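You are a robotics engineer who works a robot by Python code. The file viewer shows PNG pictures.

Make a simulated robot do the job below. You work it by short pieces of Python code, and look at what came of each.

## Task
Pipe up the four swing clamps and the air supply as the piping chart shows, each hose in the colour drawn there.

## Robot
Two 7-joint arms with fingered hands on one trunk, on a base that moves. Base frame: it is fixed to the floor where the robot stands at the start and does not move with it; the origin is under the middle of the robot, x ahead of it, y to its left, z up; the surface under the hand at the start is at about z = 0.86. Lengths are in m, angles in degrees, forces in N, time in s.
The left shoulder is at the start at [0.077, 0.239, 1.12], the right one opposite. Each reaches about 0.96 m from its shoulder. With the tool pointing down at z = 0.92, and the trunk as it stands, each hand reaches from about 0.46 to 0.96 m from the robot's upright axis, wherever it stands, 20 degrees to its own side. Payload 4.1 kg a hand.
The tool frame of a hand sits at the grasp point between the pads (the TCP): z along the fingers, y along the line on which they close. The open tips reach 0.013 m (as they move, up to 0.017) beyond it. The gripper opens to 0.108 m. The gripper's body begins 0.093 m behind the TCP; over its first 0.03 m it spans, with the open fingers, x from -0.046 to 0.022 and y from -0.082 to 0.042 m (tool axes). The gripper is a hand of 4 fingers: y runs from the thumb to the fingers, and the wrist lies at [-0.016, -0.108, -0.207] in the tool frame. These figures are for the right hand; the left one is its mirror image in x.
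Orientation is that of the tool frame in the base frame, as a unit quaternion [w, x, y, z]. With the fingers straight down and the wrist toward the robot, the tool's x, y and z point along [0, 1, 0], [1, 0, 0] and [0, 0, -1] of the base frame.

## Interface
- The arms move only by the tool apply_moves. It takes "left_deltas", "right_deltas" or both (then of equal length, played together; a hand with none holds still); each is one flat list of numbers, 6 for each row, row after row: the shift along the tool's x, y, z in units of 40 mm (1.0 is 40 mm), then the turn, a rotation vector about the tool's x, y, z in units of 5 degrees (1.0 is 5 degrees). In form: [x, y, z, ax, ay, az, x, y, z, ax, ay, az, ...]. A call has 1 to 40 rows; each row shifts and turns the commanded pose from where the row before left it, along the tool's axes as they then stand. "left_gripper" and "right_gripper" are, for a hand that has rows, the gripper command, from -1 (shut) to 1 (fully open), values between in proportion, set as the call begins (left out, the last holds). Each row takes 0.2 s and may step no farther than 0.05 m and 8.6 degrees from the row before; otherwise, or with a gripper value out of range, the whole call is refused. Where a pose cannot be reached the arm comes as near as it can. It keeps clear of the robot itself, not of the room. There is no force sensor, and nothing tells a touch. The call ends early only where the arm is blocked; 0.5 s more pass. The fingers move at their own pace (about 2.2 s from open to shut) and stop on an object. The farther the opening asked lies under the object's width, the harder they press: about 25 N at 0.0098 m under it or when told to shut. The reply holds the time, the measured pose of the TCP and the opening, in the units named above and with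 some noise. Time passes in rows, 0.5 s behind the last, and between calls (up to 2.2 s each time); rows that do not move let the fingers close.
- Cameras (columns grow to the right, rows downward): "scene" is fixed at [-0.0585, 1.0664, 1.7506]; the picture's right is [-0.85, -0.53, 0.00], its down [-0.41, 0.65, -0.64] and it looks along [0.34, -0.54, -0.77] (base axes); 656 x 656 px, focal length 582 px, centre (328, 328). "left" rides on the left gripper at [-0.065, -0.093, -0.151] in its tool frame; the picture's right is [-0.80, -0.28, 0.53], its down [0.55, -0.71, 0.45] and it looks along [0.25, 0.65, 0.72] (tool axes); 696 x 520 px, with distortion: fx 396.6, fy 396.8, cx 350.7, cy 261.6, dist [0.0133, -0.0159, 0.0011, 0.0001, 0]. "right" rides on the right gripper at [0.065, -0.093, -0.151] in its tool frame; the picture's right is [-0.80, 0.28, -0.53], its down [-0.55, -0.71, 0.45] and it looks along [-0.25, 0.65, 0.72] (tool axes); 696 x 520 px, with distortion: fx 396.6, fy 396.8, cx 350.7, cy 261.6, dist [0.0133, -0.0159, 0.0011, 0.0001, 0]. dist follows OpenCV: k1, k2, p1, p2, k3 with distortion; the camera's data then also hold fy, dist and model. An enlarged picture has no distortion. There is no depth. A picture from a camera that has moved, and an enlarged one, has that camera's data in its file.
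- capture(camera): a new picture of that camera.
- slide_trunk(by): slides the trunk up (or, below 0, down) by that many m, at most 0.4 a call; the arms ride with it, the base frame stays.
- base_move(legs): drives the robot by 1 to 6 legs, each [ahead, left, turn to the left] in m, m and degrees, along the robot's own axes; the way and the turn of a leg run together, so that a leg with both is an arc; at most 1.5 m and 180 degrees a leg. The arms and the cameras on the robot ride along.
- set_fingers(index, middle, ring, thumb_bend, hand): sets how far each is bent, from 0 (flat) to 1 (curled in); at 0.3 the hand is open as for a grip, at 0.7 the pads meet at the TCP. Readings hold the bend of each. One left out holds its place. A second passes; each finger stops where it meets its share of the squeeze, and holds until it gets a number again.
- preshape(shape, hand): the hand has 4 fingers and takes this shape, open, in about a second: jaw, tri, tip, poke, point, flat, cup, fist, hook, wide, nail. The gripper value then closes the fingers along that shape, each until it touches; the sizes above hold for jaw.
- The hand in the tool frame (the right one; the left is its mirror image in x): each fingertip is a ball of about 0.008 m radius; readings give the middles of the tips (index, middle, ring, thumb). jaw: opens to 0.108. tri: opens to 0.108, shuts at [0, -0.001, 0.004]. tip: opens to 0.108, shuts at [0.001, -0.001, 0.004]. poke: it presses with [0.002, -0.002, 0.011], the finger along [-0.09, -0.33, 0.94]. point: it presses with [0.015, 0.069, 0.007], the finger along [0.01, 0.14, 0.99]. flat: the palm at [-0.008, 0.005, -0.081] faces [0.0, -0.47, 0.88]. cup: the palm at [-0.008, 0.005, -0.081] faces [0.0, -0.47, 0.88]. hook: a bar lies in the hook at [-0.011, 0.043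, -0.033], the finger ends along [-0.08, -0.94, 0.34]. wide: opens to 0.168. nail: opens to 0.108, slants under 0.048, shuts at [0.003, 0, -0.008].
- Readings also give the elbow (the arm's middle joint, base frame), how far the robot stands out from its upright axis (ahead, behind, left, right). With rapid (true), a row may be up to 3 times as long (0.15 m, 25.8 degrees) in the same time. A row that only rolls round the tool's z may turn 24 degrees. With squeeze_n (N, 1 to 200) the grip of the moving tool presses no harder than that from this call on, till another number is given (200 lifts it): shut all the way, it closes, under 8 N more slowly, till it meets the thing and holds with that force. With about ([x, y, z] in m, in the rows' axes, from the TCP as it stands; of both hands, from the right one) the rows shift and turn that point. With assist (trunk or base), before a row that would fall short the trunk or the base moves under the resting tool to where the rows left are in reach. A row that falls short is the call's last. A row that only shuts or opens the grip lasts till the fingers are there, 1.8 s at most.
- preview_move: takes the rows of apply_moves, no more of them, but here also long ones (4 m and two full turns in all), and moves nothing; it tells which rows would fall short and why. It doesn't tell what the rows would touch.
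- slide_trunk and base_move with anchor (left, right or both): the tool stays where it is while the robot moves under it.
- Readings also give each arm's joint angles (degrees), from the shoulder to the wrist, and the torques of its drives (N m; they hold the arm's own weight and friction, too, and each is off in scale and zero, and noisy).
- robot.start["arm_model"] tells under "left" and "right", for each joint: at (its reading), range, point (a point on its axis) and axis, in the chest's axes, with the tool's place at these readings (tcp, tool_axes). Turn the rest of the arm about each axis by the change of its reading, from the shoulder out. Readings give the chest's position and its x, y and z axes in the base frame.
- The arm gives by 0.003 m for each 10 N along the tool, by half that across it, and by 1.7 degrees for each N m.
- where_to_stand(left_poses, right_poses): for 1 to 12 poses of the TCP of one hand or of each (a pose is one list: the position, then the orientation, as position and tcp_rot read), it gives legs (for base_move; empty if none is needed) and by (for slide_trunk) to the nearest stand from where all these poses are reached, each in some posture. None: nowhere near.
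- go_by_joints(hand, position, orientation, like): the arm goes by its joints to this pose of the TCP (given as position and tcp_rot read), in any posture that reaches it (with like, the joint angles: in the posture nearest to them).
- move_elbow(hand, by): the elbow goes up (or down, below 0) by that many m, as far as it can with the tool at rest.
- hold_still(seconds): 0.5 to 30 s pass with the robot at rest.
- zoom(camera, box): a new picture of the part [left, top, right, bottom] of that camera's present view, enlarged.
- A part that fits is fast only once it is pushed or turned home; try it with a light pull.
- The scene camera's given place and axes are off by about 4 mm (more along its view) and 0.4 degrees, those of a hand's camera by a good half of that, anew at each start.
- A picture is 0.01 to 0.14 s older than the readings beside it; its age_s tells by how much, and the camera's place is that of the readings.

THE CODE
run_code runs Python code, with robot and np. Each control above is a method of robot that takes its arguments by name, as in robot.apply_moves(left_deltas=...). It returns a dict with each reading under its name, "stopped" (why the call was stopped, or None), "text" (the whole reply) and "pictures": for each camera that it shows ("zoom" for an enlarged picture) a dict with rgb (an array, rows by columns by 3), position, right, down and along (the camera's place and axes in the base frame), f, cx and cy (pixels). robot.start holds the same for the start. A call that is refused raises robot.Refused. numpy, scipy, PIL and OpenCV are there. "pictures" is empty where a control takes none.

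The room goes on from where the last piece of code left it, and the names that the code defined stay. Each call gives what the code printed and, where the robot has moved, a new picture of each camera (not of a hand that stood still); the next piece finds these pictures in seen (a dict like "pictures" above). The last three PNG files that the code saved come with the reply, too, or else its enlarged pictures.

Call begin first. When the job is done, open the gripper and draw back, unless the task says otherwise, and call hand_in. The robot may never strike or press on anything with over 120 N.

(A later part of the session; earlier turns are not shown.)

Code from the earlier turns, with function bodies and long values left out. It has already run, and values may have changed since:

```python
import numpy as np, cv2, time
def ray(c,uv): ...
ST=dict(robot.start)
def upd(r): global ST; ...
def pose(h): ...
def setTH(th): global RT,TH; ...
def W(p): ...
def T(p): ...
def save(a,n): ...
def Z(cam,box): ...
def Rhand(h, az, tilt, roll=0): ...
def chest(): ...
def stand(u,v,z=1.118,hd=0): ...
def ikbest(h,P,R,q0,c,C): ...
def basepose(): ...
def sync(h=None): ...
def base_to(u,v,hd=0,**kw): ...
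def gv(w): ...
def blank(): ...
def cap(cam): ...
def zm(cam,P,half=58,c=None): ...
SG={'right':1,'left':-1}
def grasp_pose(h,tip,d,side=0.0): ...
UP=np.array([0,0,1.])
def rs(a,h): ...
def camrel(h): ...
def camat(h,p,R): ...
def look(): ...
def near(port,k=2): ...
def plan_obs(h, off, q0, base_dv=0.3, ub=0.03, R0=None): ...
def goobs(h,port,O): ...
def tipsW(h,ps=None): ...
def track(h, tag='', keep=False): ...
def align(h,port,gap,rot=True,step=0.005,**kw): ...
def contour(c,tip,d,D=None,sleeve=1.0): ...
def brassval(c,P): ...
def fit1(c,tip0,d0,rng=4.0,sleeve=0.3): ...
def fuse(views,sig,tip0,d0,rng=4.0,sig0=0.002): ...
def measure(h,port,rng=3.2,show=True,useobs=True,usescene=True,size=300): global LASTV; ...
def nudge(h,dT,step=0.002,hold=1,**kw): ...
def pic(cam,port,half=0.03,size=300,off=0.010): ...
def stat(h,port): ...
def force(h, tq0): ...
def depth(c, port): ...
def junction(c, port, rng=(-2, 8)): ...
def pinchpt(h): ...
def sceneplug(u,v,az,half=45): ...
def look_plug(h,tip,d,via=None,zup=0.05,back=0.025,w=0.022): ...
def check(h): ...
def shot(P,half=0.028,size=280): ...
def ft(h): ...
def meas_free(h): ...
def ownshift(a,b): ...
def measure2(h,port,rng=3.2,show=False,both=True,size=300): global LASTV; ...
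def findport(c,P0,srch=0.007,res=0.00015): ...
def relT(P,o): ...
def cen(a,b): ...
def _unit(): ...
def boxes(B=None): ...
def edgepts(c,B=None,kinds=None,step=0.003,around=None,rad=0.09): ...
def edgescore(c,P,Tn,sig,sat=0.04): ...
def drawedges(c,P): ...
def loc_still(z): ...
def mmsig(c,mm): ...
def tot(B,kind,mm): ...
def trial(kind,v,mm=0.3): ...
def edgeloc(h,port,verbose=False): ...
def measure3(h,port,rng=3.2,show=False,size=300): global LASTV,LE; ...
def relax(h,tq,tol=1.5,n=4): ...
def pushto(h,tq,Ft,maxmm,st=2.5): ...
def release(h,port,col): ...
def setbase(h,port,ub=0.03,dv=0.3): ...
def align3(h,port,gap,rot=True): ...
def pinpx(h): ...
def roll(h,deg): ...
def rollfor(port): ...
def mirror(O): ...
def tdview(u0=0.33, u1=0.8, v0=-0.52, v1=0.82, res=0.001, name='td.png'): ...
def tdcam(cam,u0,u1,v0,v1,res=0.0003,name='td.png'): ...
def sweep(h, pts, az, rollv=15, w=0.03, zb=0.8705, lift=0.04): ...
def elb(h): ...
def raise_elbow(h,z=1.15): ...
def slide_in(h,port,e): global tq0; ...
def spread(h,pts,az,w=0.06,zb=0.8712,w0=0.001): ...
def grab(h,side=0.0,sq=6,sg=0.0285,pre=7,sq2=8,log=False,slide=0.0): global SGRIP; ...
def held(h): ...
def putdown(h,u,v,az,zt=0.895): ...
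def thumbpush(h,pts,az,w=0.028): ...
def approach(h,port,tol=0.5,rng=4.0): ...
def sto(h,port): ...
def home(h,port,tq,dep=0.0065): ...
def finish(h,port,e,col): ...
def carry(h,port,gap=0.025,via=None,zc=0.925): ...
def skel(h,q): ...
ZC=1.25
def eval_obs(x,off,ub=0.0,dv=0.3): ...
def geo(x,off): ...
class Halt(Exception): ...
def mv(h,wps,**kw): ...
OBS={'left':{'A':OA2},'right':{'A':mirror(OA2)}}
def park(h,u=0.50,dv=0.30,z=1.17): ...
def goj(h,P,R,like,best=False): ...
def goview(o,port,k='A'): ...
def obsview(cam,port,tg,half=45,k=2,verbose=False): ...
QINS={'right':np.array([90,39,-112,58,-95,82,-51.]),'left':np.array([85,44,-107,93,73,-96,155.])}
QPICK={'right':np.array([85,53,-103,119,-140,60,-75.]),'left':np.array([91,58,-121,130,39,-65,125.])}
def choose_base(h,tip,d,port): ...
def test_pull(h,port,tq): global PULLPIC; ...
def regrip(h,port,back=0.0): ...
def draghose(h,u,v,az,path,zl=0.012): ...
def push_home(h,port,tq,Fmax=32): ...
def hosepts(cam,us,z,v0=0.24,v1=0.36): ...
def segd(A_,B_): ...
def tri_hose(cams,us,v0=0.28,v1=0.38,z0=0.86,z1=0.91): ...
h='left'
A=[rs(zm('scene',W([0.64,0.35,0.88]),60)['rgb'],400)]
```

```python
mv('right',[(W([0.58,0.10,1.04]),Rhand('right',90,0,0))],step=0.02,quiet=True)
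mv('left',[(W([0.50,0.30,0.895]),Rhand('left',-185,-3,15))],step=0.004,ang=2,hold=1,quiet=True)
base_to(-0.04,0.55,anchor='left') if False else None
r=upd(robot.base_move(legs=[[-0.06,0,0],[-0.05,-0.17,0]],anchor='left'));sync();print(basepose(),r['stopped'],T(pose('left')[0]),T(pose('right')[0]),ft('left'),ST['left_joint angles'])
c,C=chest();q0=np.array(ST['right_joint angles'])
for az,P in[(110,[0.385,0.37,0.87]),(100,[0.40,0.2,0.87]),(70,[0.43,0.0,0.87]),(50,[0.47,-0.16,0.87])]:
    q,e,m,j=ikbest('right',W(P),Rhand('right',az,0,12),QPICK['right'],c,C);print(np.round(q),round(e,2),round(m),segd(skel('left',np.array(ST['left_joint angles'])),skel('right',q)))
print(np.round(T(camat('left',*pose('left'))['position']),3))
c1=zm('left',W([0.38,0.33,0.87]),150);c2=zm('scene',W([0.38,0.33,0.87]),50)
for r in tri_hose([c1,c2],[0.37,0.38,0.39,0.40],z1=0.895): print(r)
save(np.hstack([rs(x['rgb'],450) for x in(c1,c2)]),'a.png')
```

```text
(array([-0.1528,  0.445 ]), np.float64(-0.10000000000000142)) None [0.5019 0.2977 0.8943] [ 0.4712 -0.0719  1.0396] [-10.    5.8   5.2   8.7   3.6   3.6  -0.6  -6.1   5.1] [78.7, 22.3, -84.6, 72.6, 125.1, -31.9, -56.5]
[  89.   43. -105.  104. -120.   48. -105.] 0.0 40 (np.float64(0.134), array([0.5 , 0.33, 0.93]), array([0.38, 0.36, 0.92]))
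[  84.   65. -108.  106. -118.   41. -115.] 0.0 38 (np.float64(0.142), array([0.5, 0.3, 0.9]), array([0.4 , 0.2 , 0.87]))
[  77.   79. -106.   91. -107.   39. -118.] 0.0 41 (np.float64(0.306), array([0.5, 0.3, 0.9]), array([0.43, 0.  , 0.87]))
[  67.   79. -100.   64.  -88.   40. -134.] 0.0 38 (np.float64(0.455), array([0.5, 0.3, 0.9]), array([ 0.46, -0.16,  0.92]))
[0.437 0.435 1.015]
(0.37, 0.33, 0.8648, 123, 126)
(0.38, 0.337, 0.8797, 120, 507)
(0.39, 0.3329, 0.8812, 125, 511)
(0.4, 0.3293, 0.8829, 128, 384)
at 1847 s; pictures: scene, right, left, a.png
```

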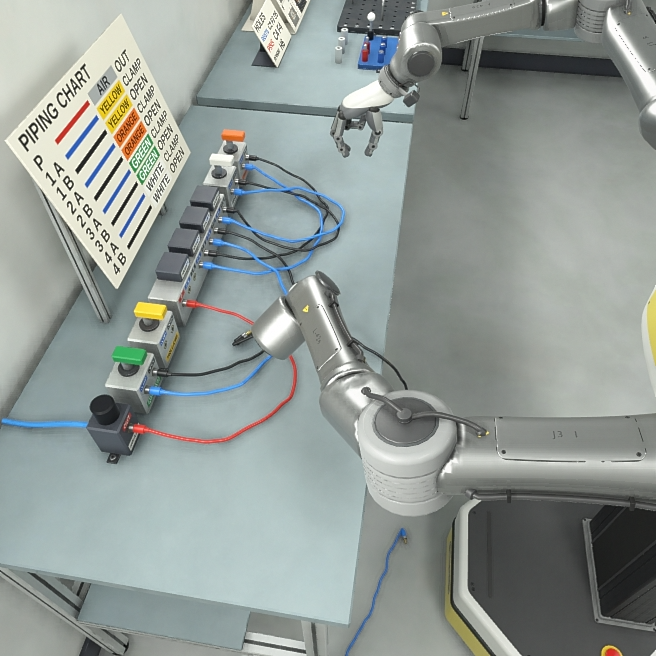

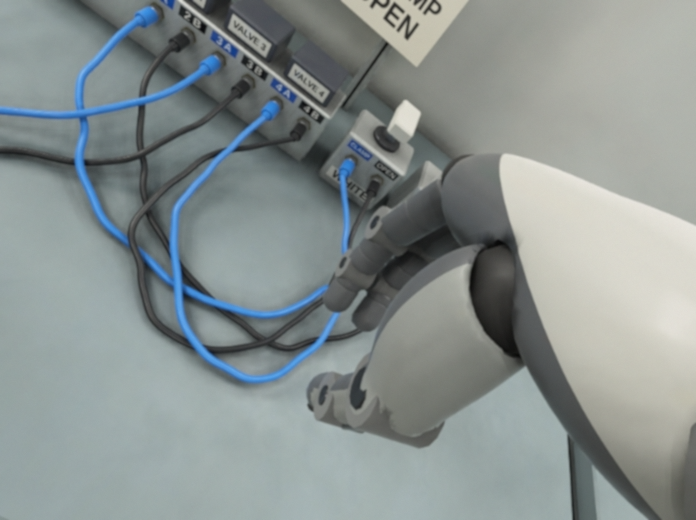

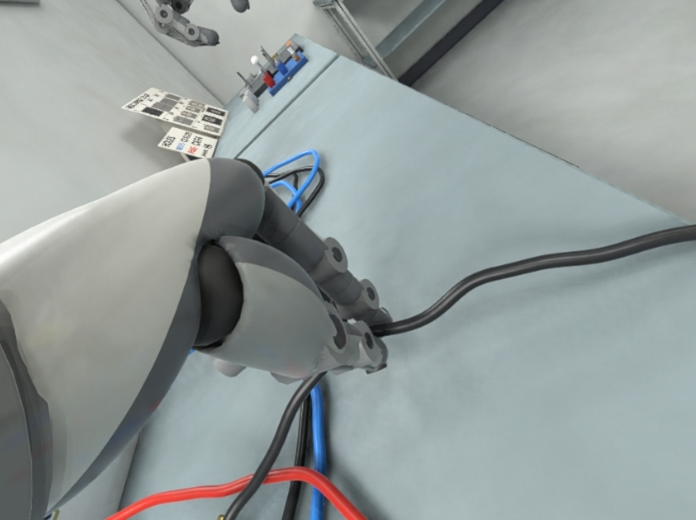

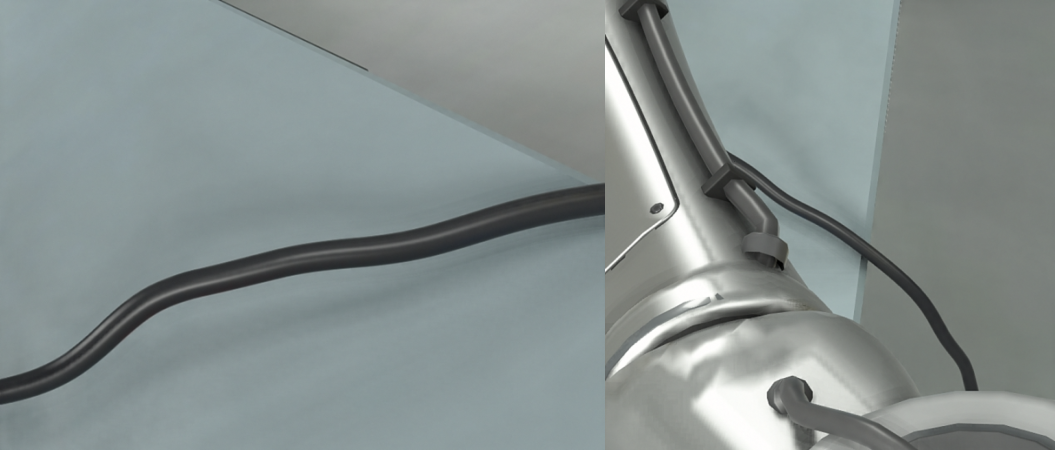

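```python
h='right';w=0.03;f=np.array([0,w/2+0.008,0.004])
def fp(u,v,z,az,ro=12):
    R=Rhand(h,az,0,SG[h]*ro);return (W([u,v,z])-R@f,R)
mv(h,[fp(0.40,0.15,0.96,100),fp(0.385,0.30,0.925,110)],step=0.015,grip=gv(w),hold=1,quiet=True,squeeze_n=200)
mv(h,[fp(0.385,0.364,0.905,110)],step=0.006,hold=1,quiet=True);A=[rs(cap('left')['rgb'],330)]
mv(h,[fp(0.385,0.364,0.871,110)],step=0.005,hold=1,frm='meas',quiet=True);print(tipsW(h)@RT);A.append(rs(cap('left')['rgb'],330))
mv(h,[fp(0.392,0.28,0.871,108),fp(0.405,0.15,0.871,95)],step=0.006,hold=1,quiet=True);print(tipsW(h)@RT,ft('left'));A.append(rs(cap('left')['rgb'],330))
save(np.hstack(A),'a.png')
```

```text
[[0.381  0.3752 0.8708]
 [0.3875 0.3582 0.8693]
 [0.3431 0.3505 0.8809]]
[[0.4056 0.1607 0.8715]
 [0.4087 0.1426 0.8698]
 [0.3626 0.1466 0.8817]] [-10.    6.7   6.3   8.7   3.6   3.6  -0.6  -6.1   5.1]
at 1867 s; pictures: scene, right, a.png
```

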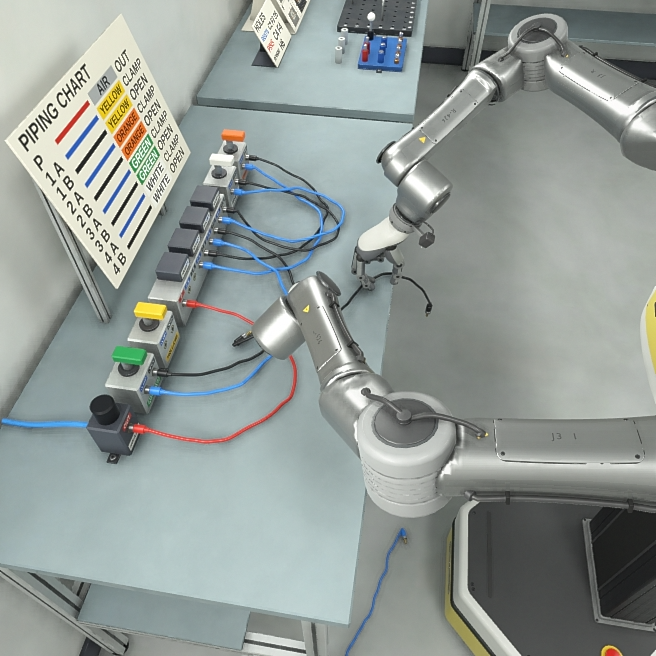

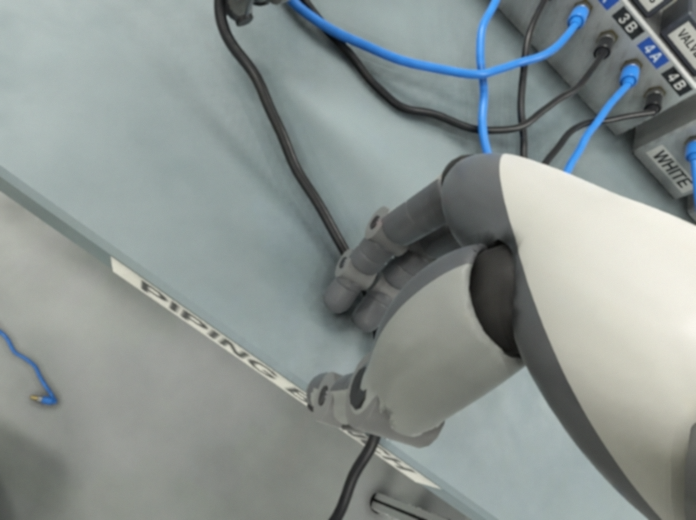

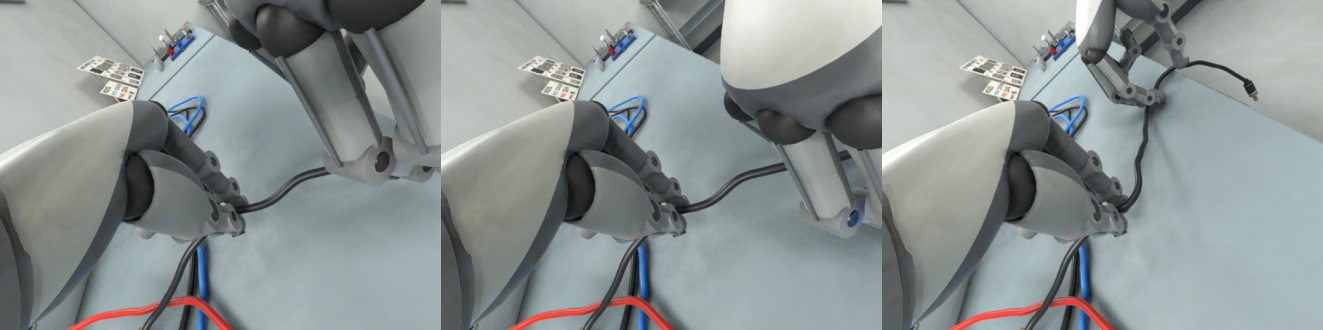

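```python
mv(h,[fp(0.425,0.03,0.871,80),fp(0.445,-0.04,0.871,70)],step=0.005,hold=1,quiet=True);print(tipsW(h)@RT,ft('left'));A=[rs(zm('scene',W([0.42,-0.03,0.86]),70)['rgb'],400),rs(cap('left')['rgb'],400)]
save(np.hstack(A),'a.png')
```

```text
[[ 0.4462 -0.0301  0.8713]
 [ 0.4414 -0.0489  0.8701]
 [ 0.4025 -0.0252  0.8814]] [-12.4   7.2   5.6   8.7   3.6   3.6  -1.8  -4.1   4.7]
at 1878 s; pictures: scene, right, a.png
```

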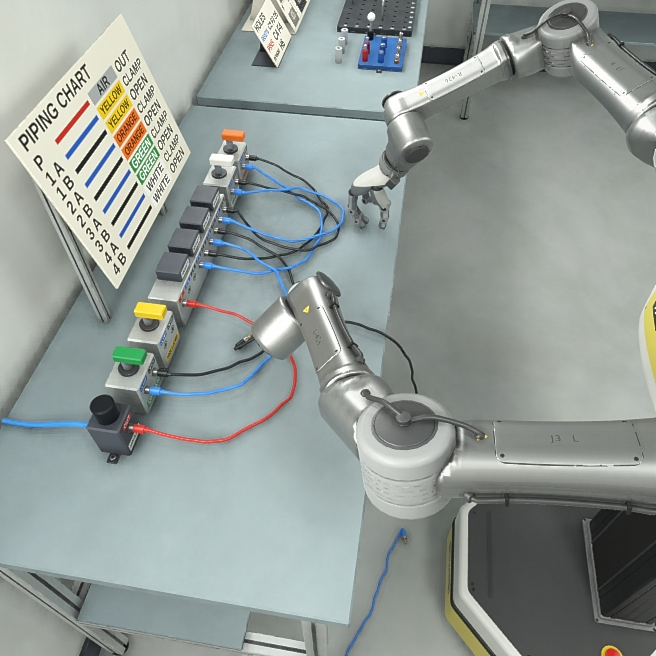

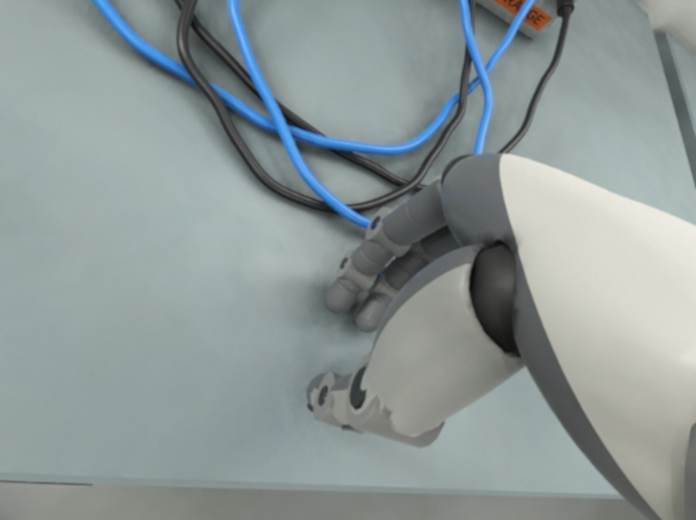

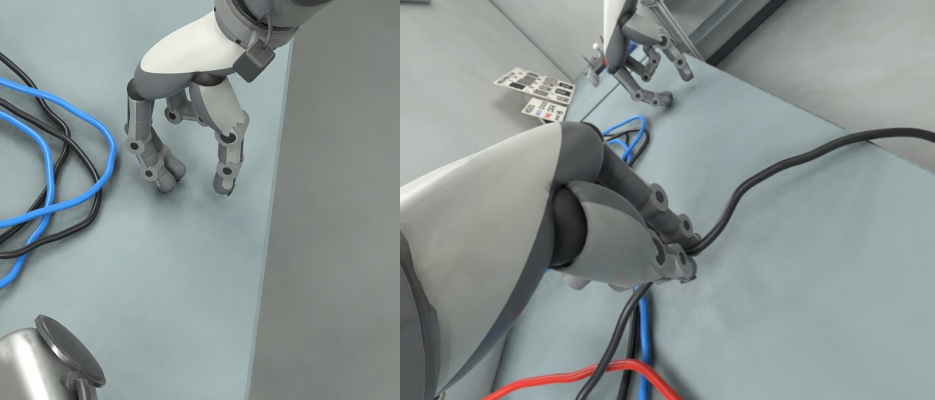

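```python
mv('right',[fp(0.445,-0.04,0.95,70),(W([0.40,0.12,0.98]),Rhand('right',100,0,-10))],step=0.02,hold=2,quiet=True)
A=[rs(zm('left',pose('left')[0],70)['rgb'],400),rs(zm('right',pose('left')[0],70)['rgb'],400)]
save(np.hstack(A),'a.png')
c,C=chest();q0=np.array(ST['left_joint angles'])
for P,az,ti in[([0.47,0.32,1.0],-180,0),([0.46,0.36,1.15],-170,-15),([0.46,0.40,1.31],-150,-30),([0.46,0.40,1.31],-110,-30),([0.46,0.35,1.31],-90,-30),([0.46,0.35,1.31],-90,0)]:
    q,e,m,j=ikbest('left',W(P),Rhand('left',az,ti,0),q0,c,C);print(P,az,np.round(q),round(e,2),round(m),np.round(skel('left',q)[0],2));q0=q
```

```text
[0.47, 0.32, 1.0] -180 [ 93.  29. -88.  89. 109. -40. -20.] 0.0 52 [0.32 0.72 1.3 ]
[0.46, 0.36, 1.15] -170 [ 94.  41. -74. 110.  79. -53.  11.] 0.0 34 [0.3  0.79 1.34]
[0.46, 0.4, 1.31] -150 [104.  43. -65. 114.  71. -78.  28.] 0.0 30 [0.28 0.78 1.41]
[0.46, 0.4, 1.31] -110 [134.  34. -99. 103.  87. -79.  65.] 0.0 36 [0.21 0.67 1.55]
[0.46, 0.35, 1.31] -90 [ 141.   17. -107.   83.  104.  -85.   72.] 0.0 29 [0.18 0.56 1.55]
[0.46, 0.35, 1.31] -90 [131.  35. -95.  99.  95. -72.  91.] 0.0 39 [0.22 0.68 1.54]
at 1884 s; pictures: scene, right, a.png
```

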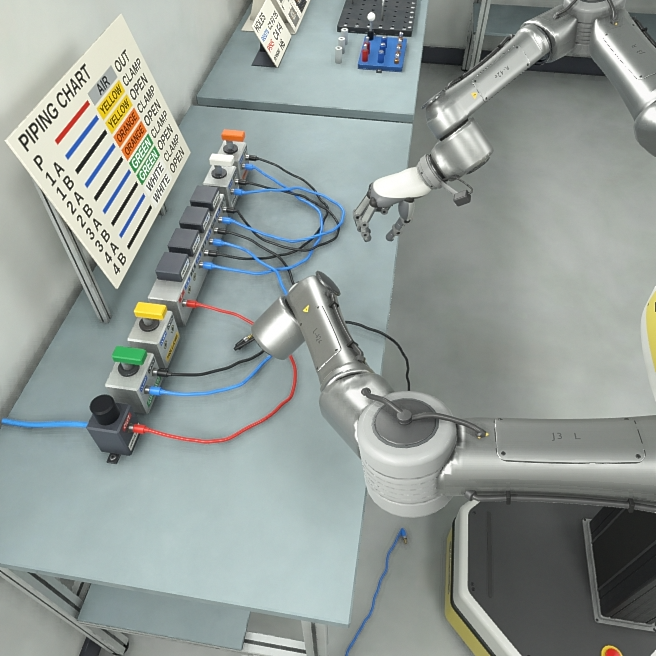

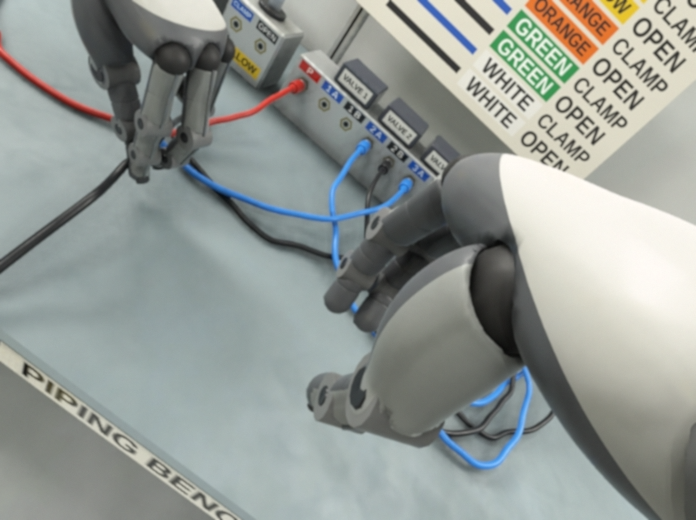

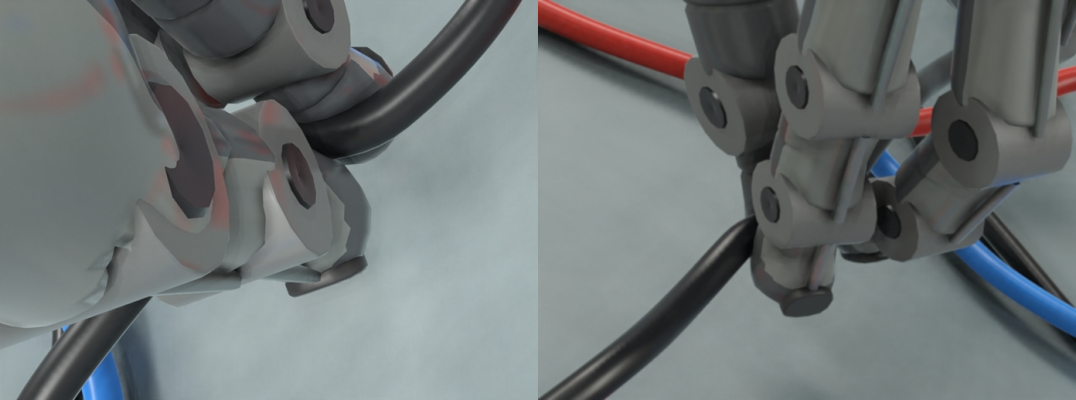

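```python
mv('right',[(W([0.42,-0.02,1.10]),Rhand('right',95,0,-10))],step=0.02,quiet=True)
h='left'
mv(h,[(W([0.49,0.305,0.96]),Rhand(h,-182,-5,8)),(W([0.47,0.32,1.04]),Rhand(h,-178,-5,0))],step=0.007,ang=2,hold=2,quiet=True);print(ft(h))
```

```text
[-12.1   6.3   6.4   9.    3.3   3.9  -1.2  -5.4   4. ]
at 1895 s; pictures: scene, right, left
```

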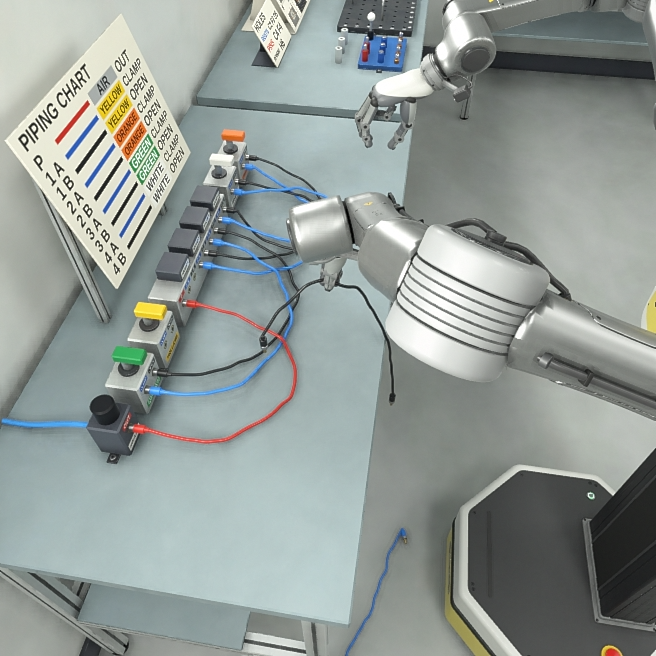

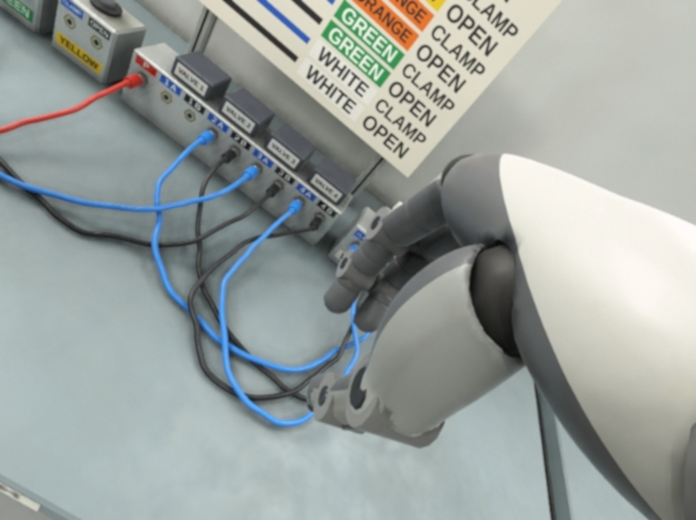

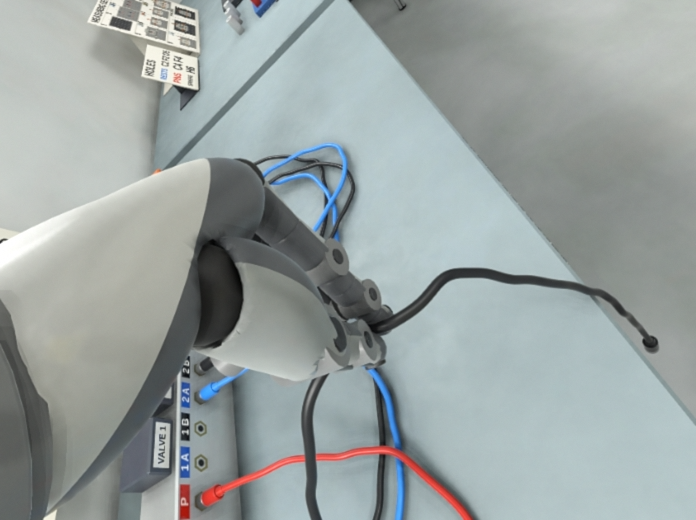

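```python
mv(h,[(W([0.445,0.35,1.15]),Rhand(h,-170,-12,0)),(W([0.43,0.38,1.33]),Rhand(h,-160,-20,0))],step=0.008,ang=2,hold=3,quiet=True);print(ft(h),ST[h+'_joint angles'])
```

```text
[-12.1   6.3   6.4   9.    3.3   3.9  -1.2  -5.4   4. ] [152.2, 41.0, -120.0, 106.9, 131.3, -26.7, -1.3]
at 1906 s; pictures: scene, left
```

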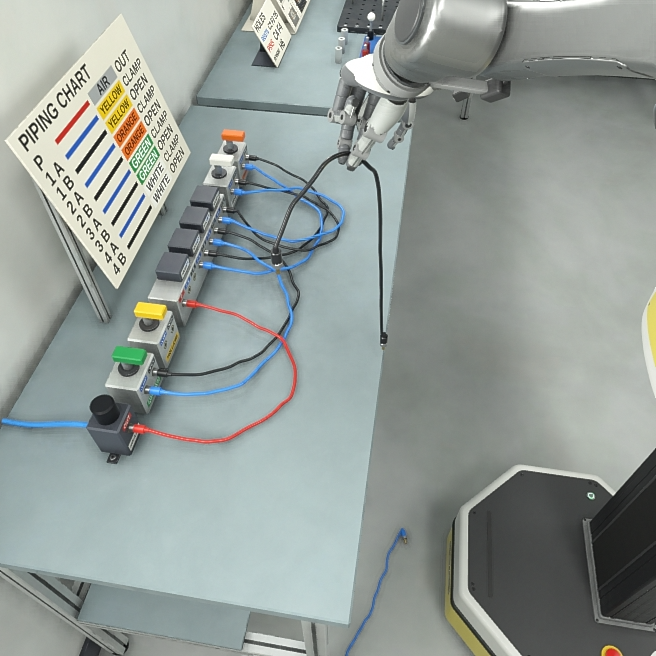

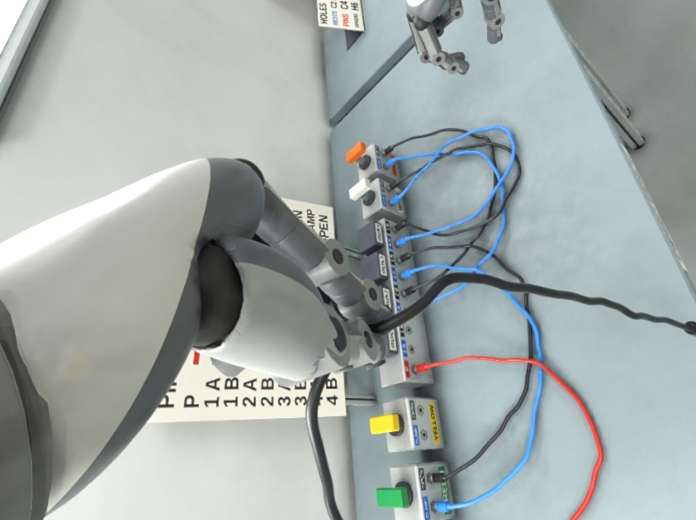

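```python
mv(h,[(W([0.47,0.34,1.35]),Rhand(h,-135,-20,0))],step=0.006,ang=1.5,hold=1,quiet=True)
park('right',dv=0.40)
base_to(-0.14,0.10)
mv(h,[(W([0.465,-0.05,1.35]),Rhand(h,-110,-20,0))],step=0.006,ang=1.5,hold=2,quiet=True);print(ft(h),ST[h+'_joint angles'])
upd(robot.hold_still(seconds=8));blank()
```

```text
right q [  79.  115.  -75.  120.  -87.   47. -125.] elbow [-0.0788 -0.1495  1.3904]
base (array([-0.1353,  0.1038]), np.float64(0.09999999999999787))
[-12.1   6.3   6.4   9.    3.3   3.9  -1.2  -5.4   4. ] [154.1, 16.5, -118.8, 82.7, 121.6, -56.9, 53.3]
at 1930 s; pictures: scene, right, left, x.png
```

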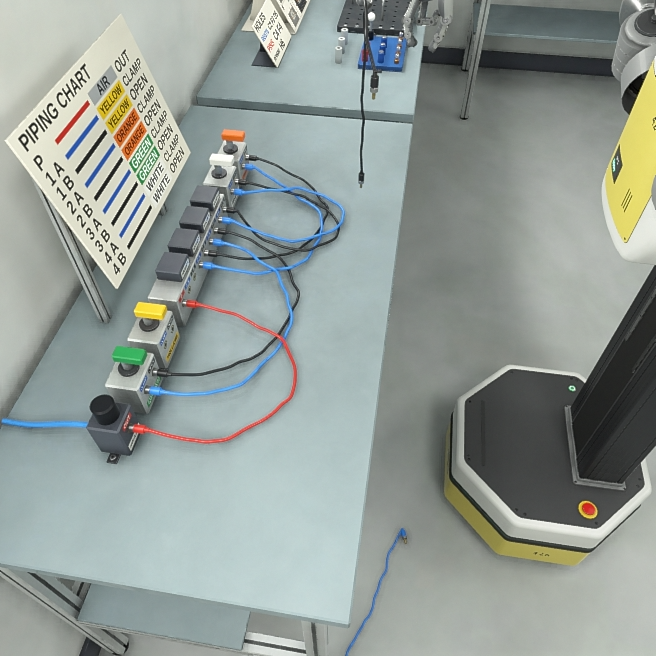

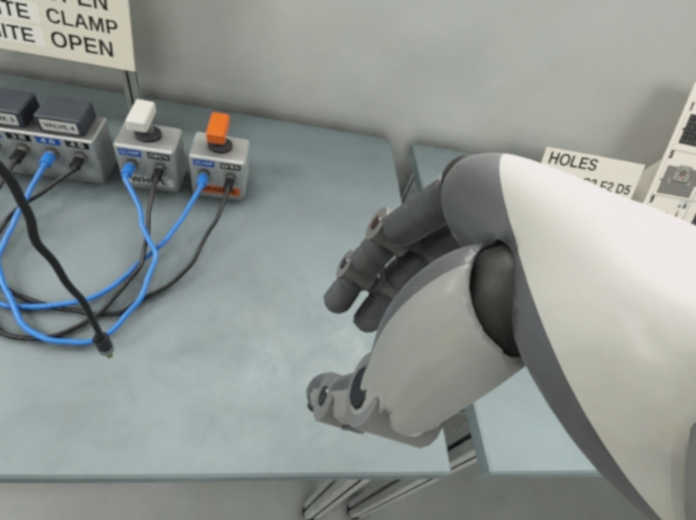

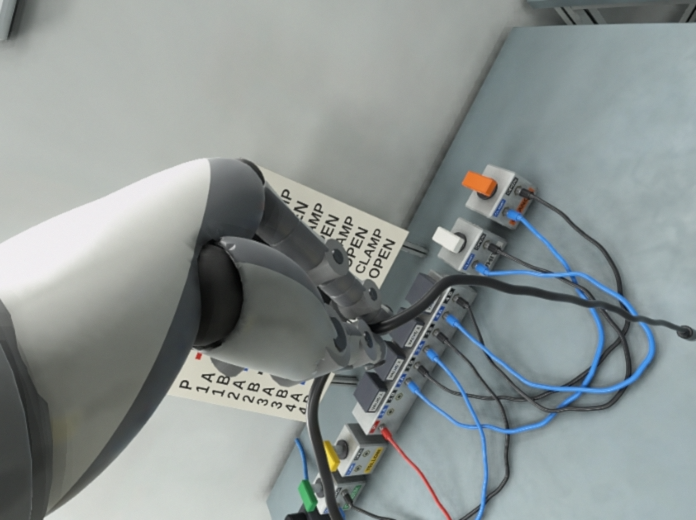

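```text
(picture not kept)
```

```python
def tri2(items):
    A_=np.zeros((3,3));b=np.zeros(3)
    for c,px in items:
        o,d_=ray(c,px);d_=d_/np.linalg.norm(d_);M=np.eye(3)-np.outer(d_,d_);A_+=M;b+=M@o
    return np.linalg.solve(A_,b)
cs,cr=seen['scene'],seen['right']
print(T(tri2([(cs,(361,188)),(cr,(110,356))])),T(pose('left')[0]))
z=Z('scene',[335,50,415,130]);save(z['rgb'],'a.png')
```

```text
[ 0.467  -0.118   0.9075] [ 0.4669 -0.0493  1.3501]
at 1932 s; pictures: a.png
```

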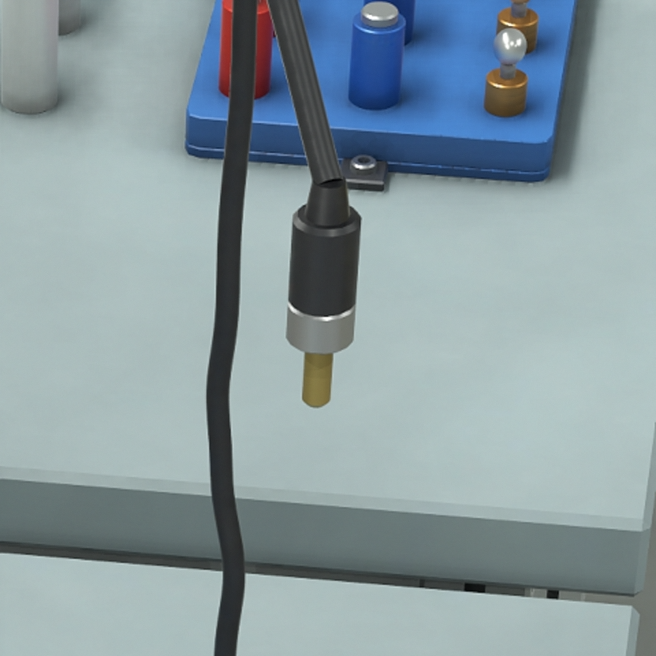

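```python
mv(h,[(W([0.452,-0.08,1.33]),Rhand(h,-110,-20)),(W([0.452,-0.08,1.305]),Rhand(h,-110,-20))],step=0.004,hold=4,quiet=True)
mv(h,[(W([0.452,-0.035,1.29]),Rhand(h,-110,-20)),(W([0.455,0.025,1.25]),Rhand(h,-112,-18)),(W([0.475,0.125,1.16]),Rhand(h,-130,-12)),(W([0.51,0.21,1.09]),Rhand(h,-150,-8))],step=0.007,ang=1.5,hold=2,quiet=True);print(ft(h),ST[h+'_joint angles'])
```

```text
[-12.1   6.3   6.4   9.    3.3   3.9  -1.2  -5.4   4. ] [116.6, 58.3, -122.2, 116.1, 84.2, -18.7, 22.9]
at 1952 s; pictures: scene, left
```

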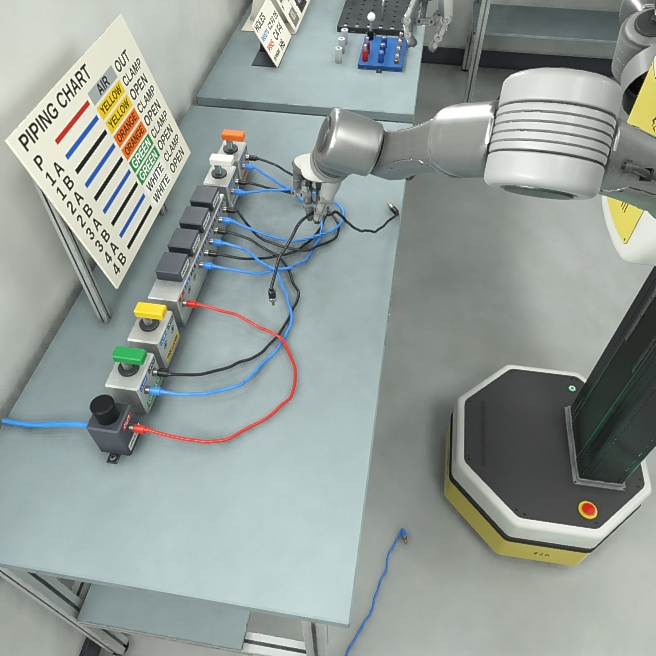

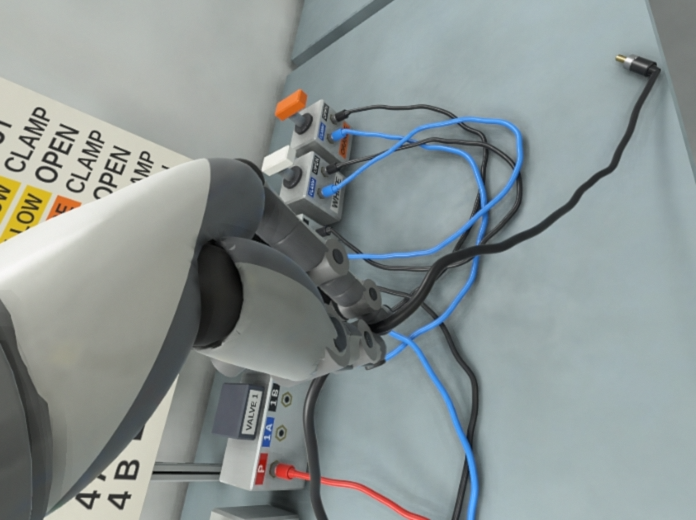

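```python
tdview(0.34,0.52,-0.2,0.05,0.0003)
t,d=sceneplug(0.413,-0.115,-35,half=30)
p,R=grasp_pose('right',t,d);ql=np.array(ST['left_joint angles'])
for ub,vb in[(-0.135,0.104),(-0.2,0.104),(-0.135,0.0),(-0.2,0.0),(-0.25,0.05),(-0.135,0.2),(-0.2,0.2)]:
    c,C=stand(ub,vb,ZC);q,e,m,j=ikbest('right',p+UP*0.02,R,QINS['right'],c,C);q2,e2,m2,j2=ikbest('left',*pose('left'),ql,c,C)
    print(ub,vb,np.round(q),round(e,2),round(m),j,np.round(q2),round(e2,2),segd(skel('left',q2),skel('right',q)),np.round(skel('right',q)[0],2))
O=OBS['left']['A'];print(T(O[0]),np.round(RT.T@O[1],2))
```

```text
scene: tip [ 0.3978 -0.1269  0.867 ] az -54.8 0.49
-0.135 0.104 [  90.   40. -117.   82.  -66.   86.   14.] 0.0 29 6 [ 107.   61. -110.  115.   82.  -27.   21.] 0.0 (np.float64(0.239), array([0.51, 0.21, 1.09]), array([ 0.45, -0.02,  1.1 ])) [ 0.32 -0.25  1.3 ]
-0.2 0.104 [  90.   34. -119.   66.  -62.   90.    3.] 0.0 25 6 [ 106.   54. -108.  101.  100.  -28.    2.] 0.0 (np.float64(0.239), array([0.51, 0.21, 1.09]), array([ 0.45, -0.02,  1.1 ])) [ 0.26 -0.22  1.29]
-0.135 0.0 [  93.   27. -117.   75.  -58.   86.   18.] 0.0 29 6 [ 106.   72. -110.  115.   99.  -28.   -3.] 0.0 (np.float64(0.239), array([0.51, 0.21, 1.09]), array([ 0.45, -0.02,  1.1 ])) [ 0.34 -0.27  1.29]
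-0.2 0.0 [  92.   22. -120.   58.  -55.   91.    7.] 0.0 24 6 [ 104.   64. -107.   99.  113.  -31.  -18.] 0.0 (np.float64(0.239), array([0.51, 0.21, 1.09]), array([ 0.45, -0.02,  1.1 ])) [ 0.27 -0.24  1.27]
-0.25 0.05 [  90.   22. -122.   46.  -56.   95.   -4.] 0.0 20 6 [ 104.   53. -107.   86.  120.  -33.  -22.] 0.0 (np.float64(0.239), array([0.51, 0.21, 1.09]), array([ 0.45, -0.02,  1.1 ])) [ 0.22 -0.2   1.26]
-0.135 0.2 [  88.   51. -117.   84.  -72.   87.    7.] 0.0 28 6 [ 108.   49. -109.  112.   75.  -28.   35.] 0.0 (np.float64(0.239), array([0.51, 0.21, 1.09]), array([ 0.45, -0.02,  1.1 ])) [ 0.29 -0.22  1.3 ]
-0.2 0.2 [  88.   44. -119.   68.  -68.   89.   -3.] 0.0 26 6 [ 108.   44. -108.   97.   93.  -27.   16.] 0.0 (np.float64(0.239), array([0.51, 0.21, 1.09]), array([ 0.45, -0.02,  1.1 ])) [ 0.24 -0.19  1.29]
[-0.2157  0.2951  0.0942] [[-0.58  0.66 -0.48]
 [ 0.28 -0.39 -0.88]
 [-0.77 -0.64  0.04]]
at 1953 s; pictures: td.png
```

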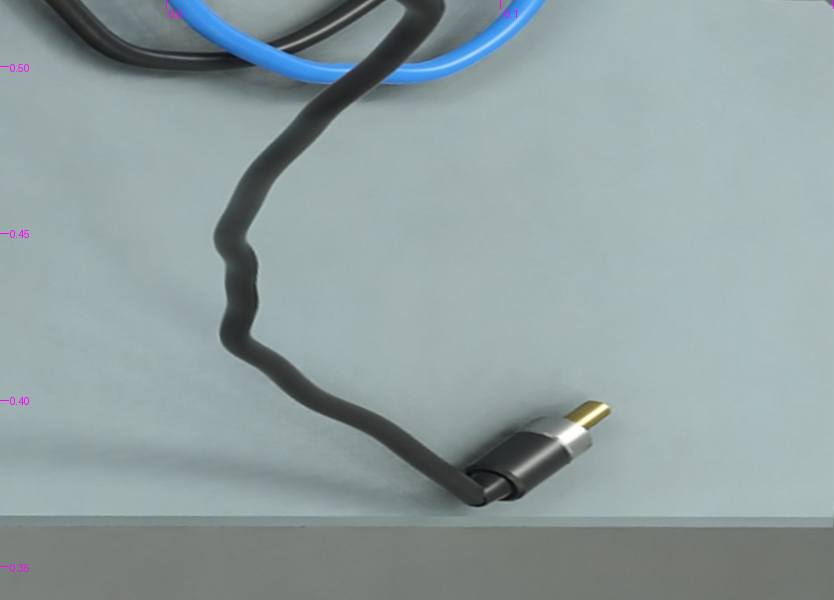

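```python
mv(h,[(W([0.56,0.20,1.09]),Rhand(h,-128,-8)),(W([0.61,0.22,1.09]),Rhand(h,-120,-8))],step=0.005,ang=1.5,hold=3,quiet=True);print(ft(h),ST[h+'_joint angles'])
tdview(0.34,0.56,-0.2,0.1,0.0004)
```

```text
[-12.1   6.3   6.4   9.    3.3   3.9  -1.2  -5.4   4. ] [111.0, 49.9, -117.9, 100.2, 72.7, -32.6, 54.7]
at 1960 s; pictures: scene, left, td.png
```

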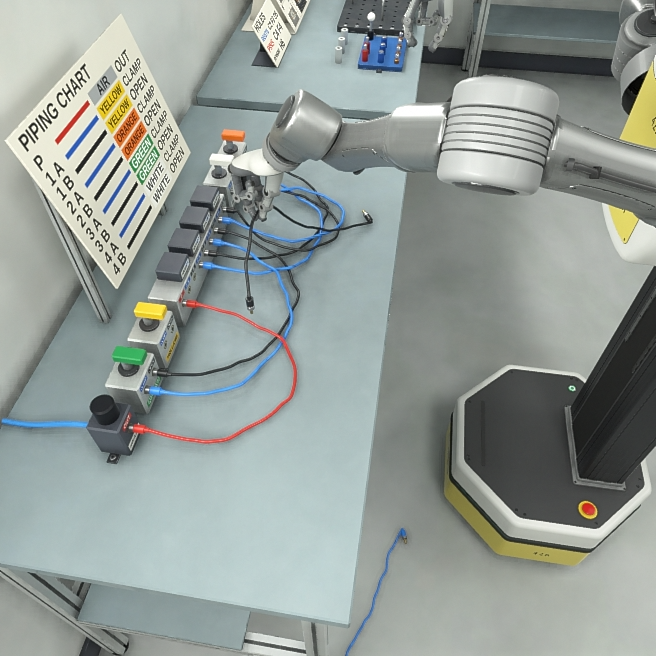

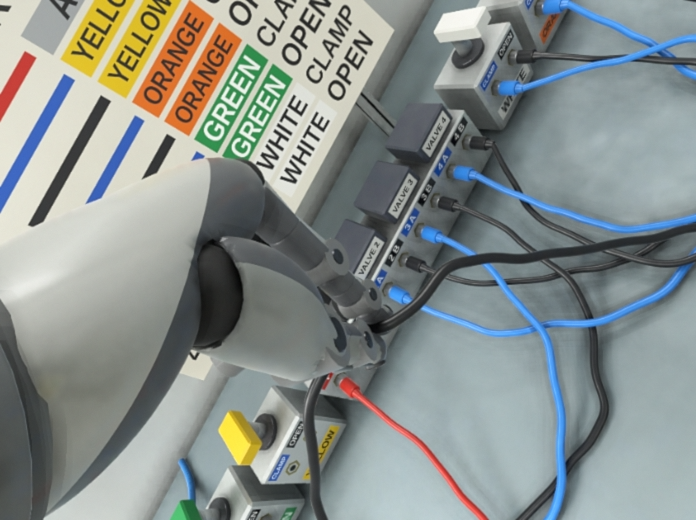

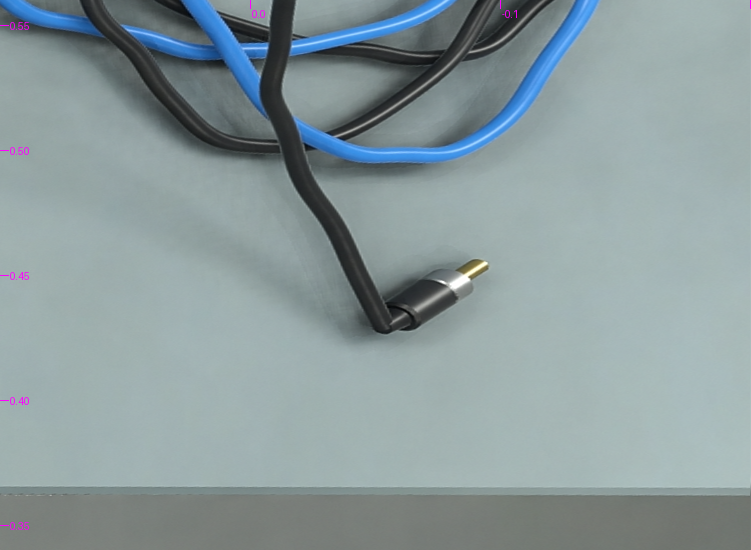

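```python
mv('left',[(W([0.60,0.205,1.085]),Rhand('left',-120,-8))],step=0.004,hold=2,quiet=True)
t,d=sceneplug(0.453,-0.09,-60,half=30)
h='right';p,R=grasp_pose(h,t,d)
goj(h,p-d*0.025+UP*0.11,R,np.array([90.,40,-117,78,-62,86,14]))
A=[look_plug(h,t,d)];save(np.hstack(A),'a.png')
```

```text
scene: tip [ 0.4392 -0.0992  0.867 ] az -57.5 0.48
right q [  98.   38. -112.   79.  -59.   95.   16.] elbow [ 0.3198 -0.2248  1.3403]
own: tip [ 0.4393 -0.0965  0.867 ] az -57.4 0.53 q [  93.   35. -114.   76.  -60.   91.   15.]
at 1969 s; pictures: scene, right, left, a.png
```

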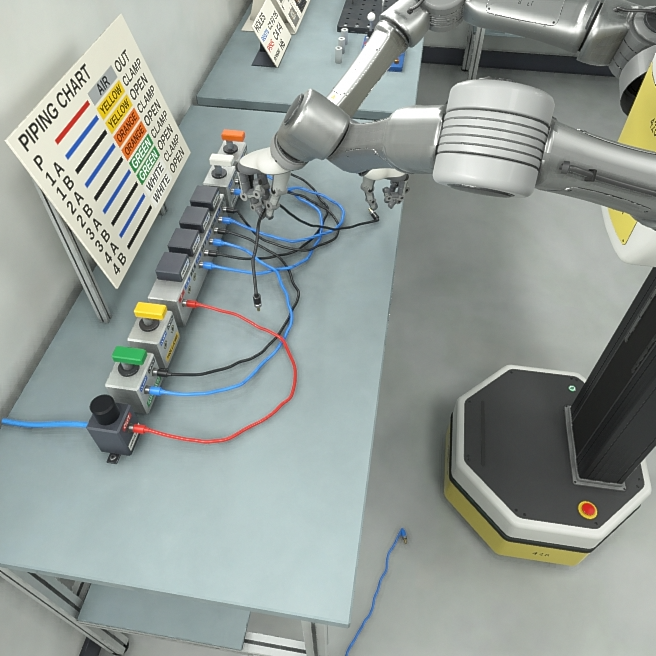

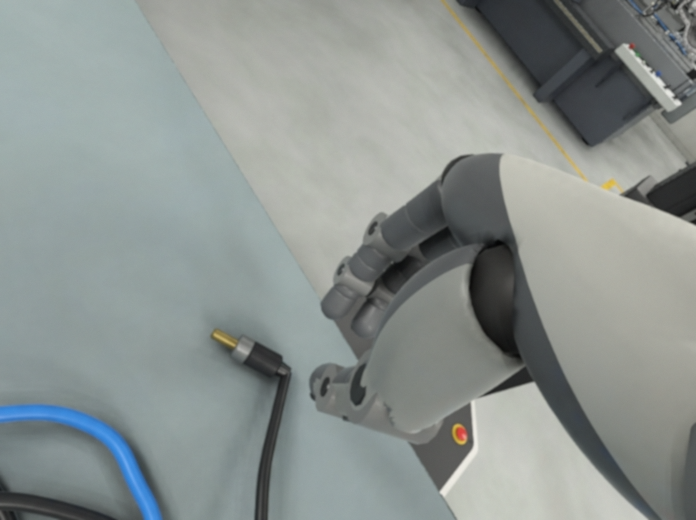

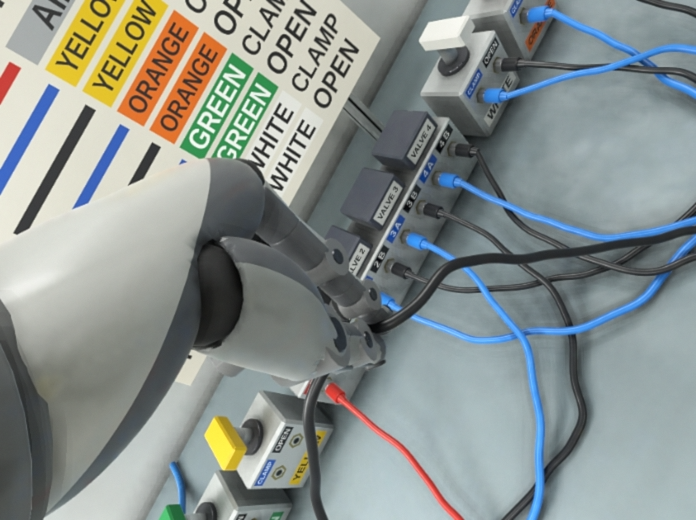

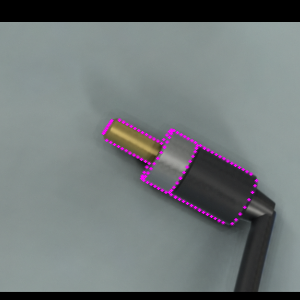

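```python
A=[grab(h,sq2=9)];print(held(h));save(np.hstack(A),'a.png')
```

```text
press [ 0.1 -0.  -6.2] steps 2 tips z [0.869  0.8678 0.8699] [295.1 326.1]
   closed w 0.0073 [ 10.9   9.5   4.6  -9.1  11.2   4.1  -0.4 -16.5   4. ] [291.7 331.2]
   40 w 0.007 [  9.2   8.1   4.2  -9.6  10.1   2.9  -0.7 -15.1   4.4] [291.4 330.3]
held? score 0.55 tip [31.5 -4.2  9.3] dir [ 0.994 -0.067  0.066] w 0.007 [  8.1  10.1 -15.1]
True
at 1982 s; pictures: scene, right, a.png
```

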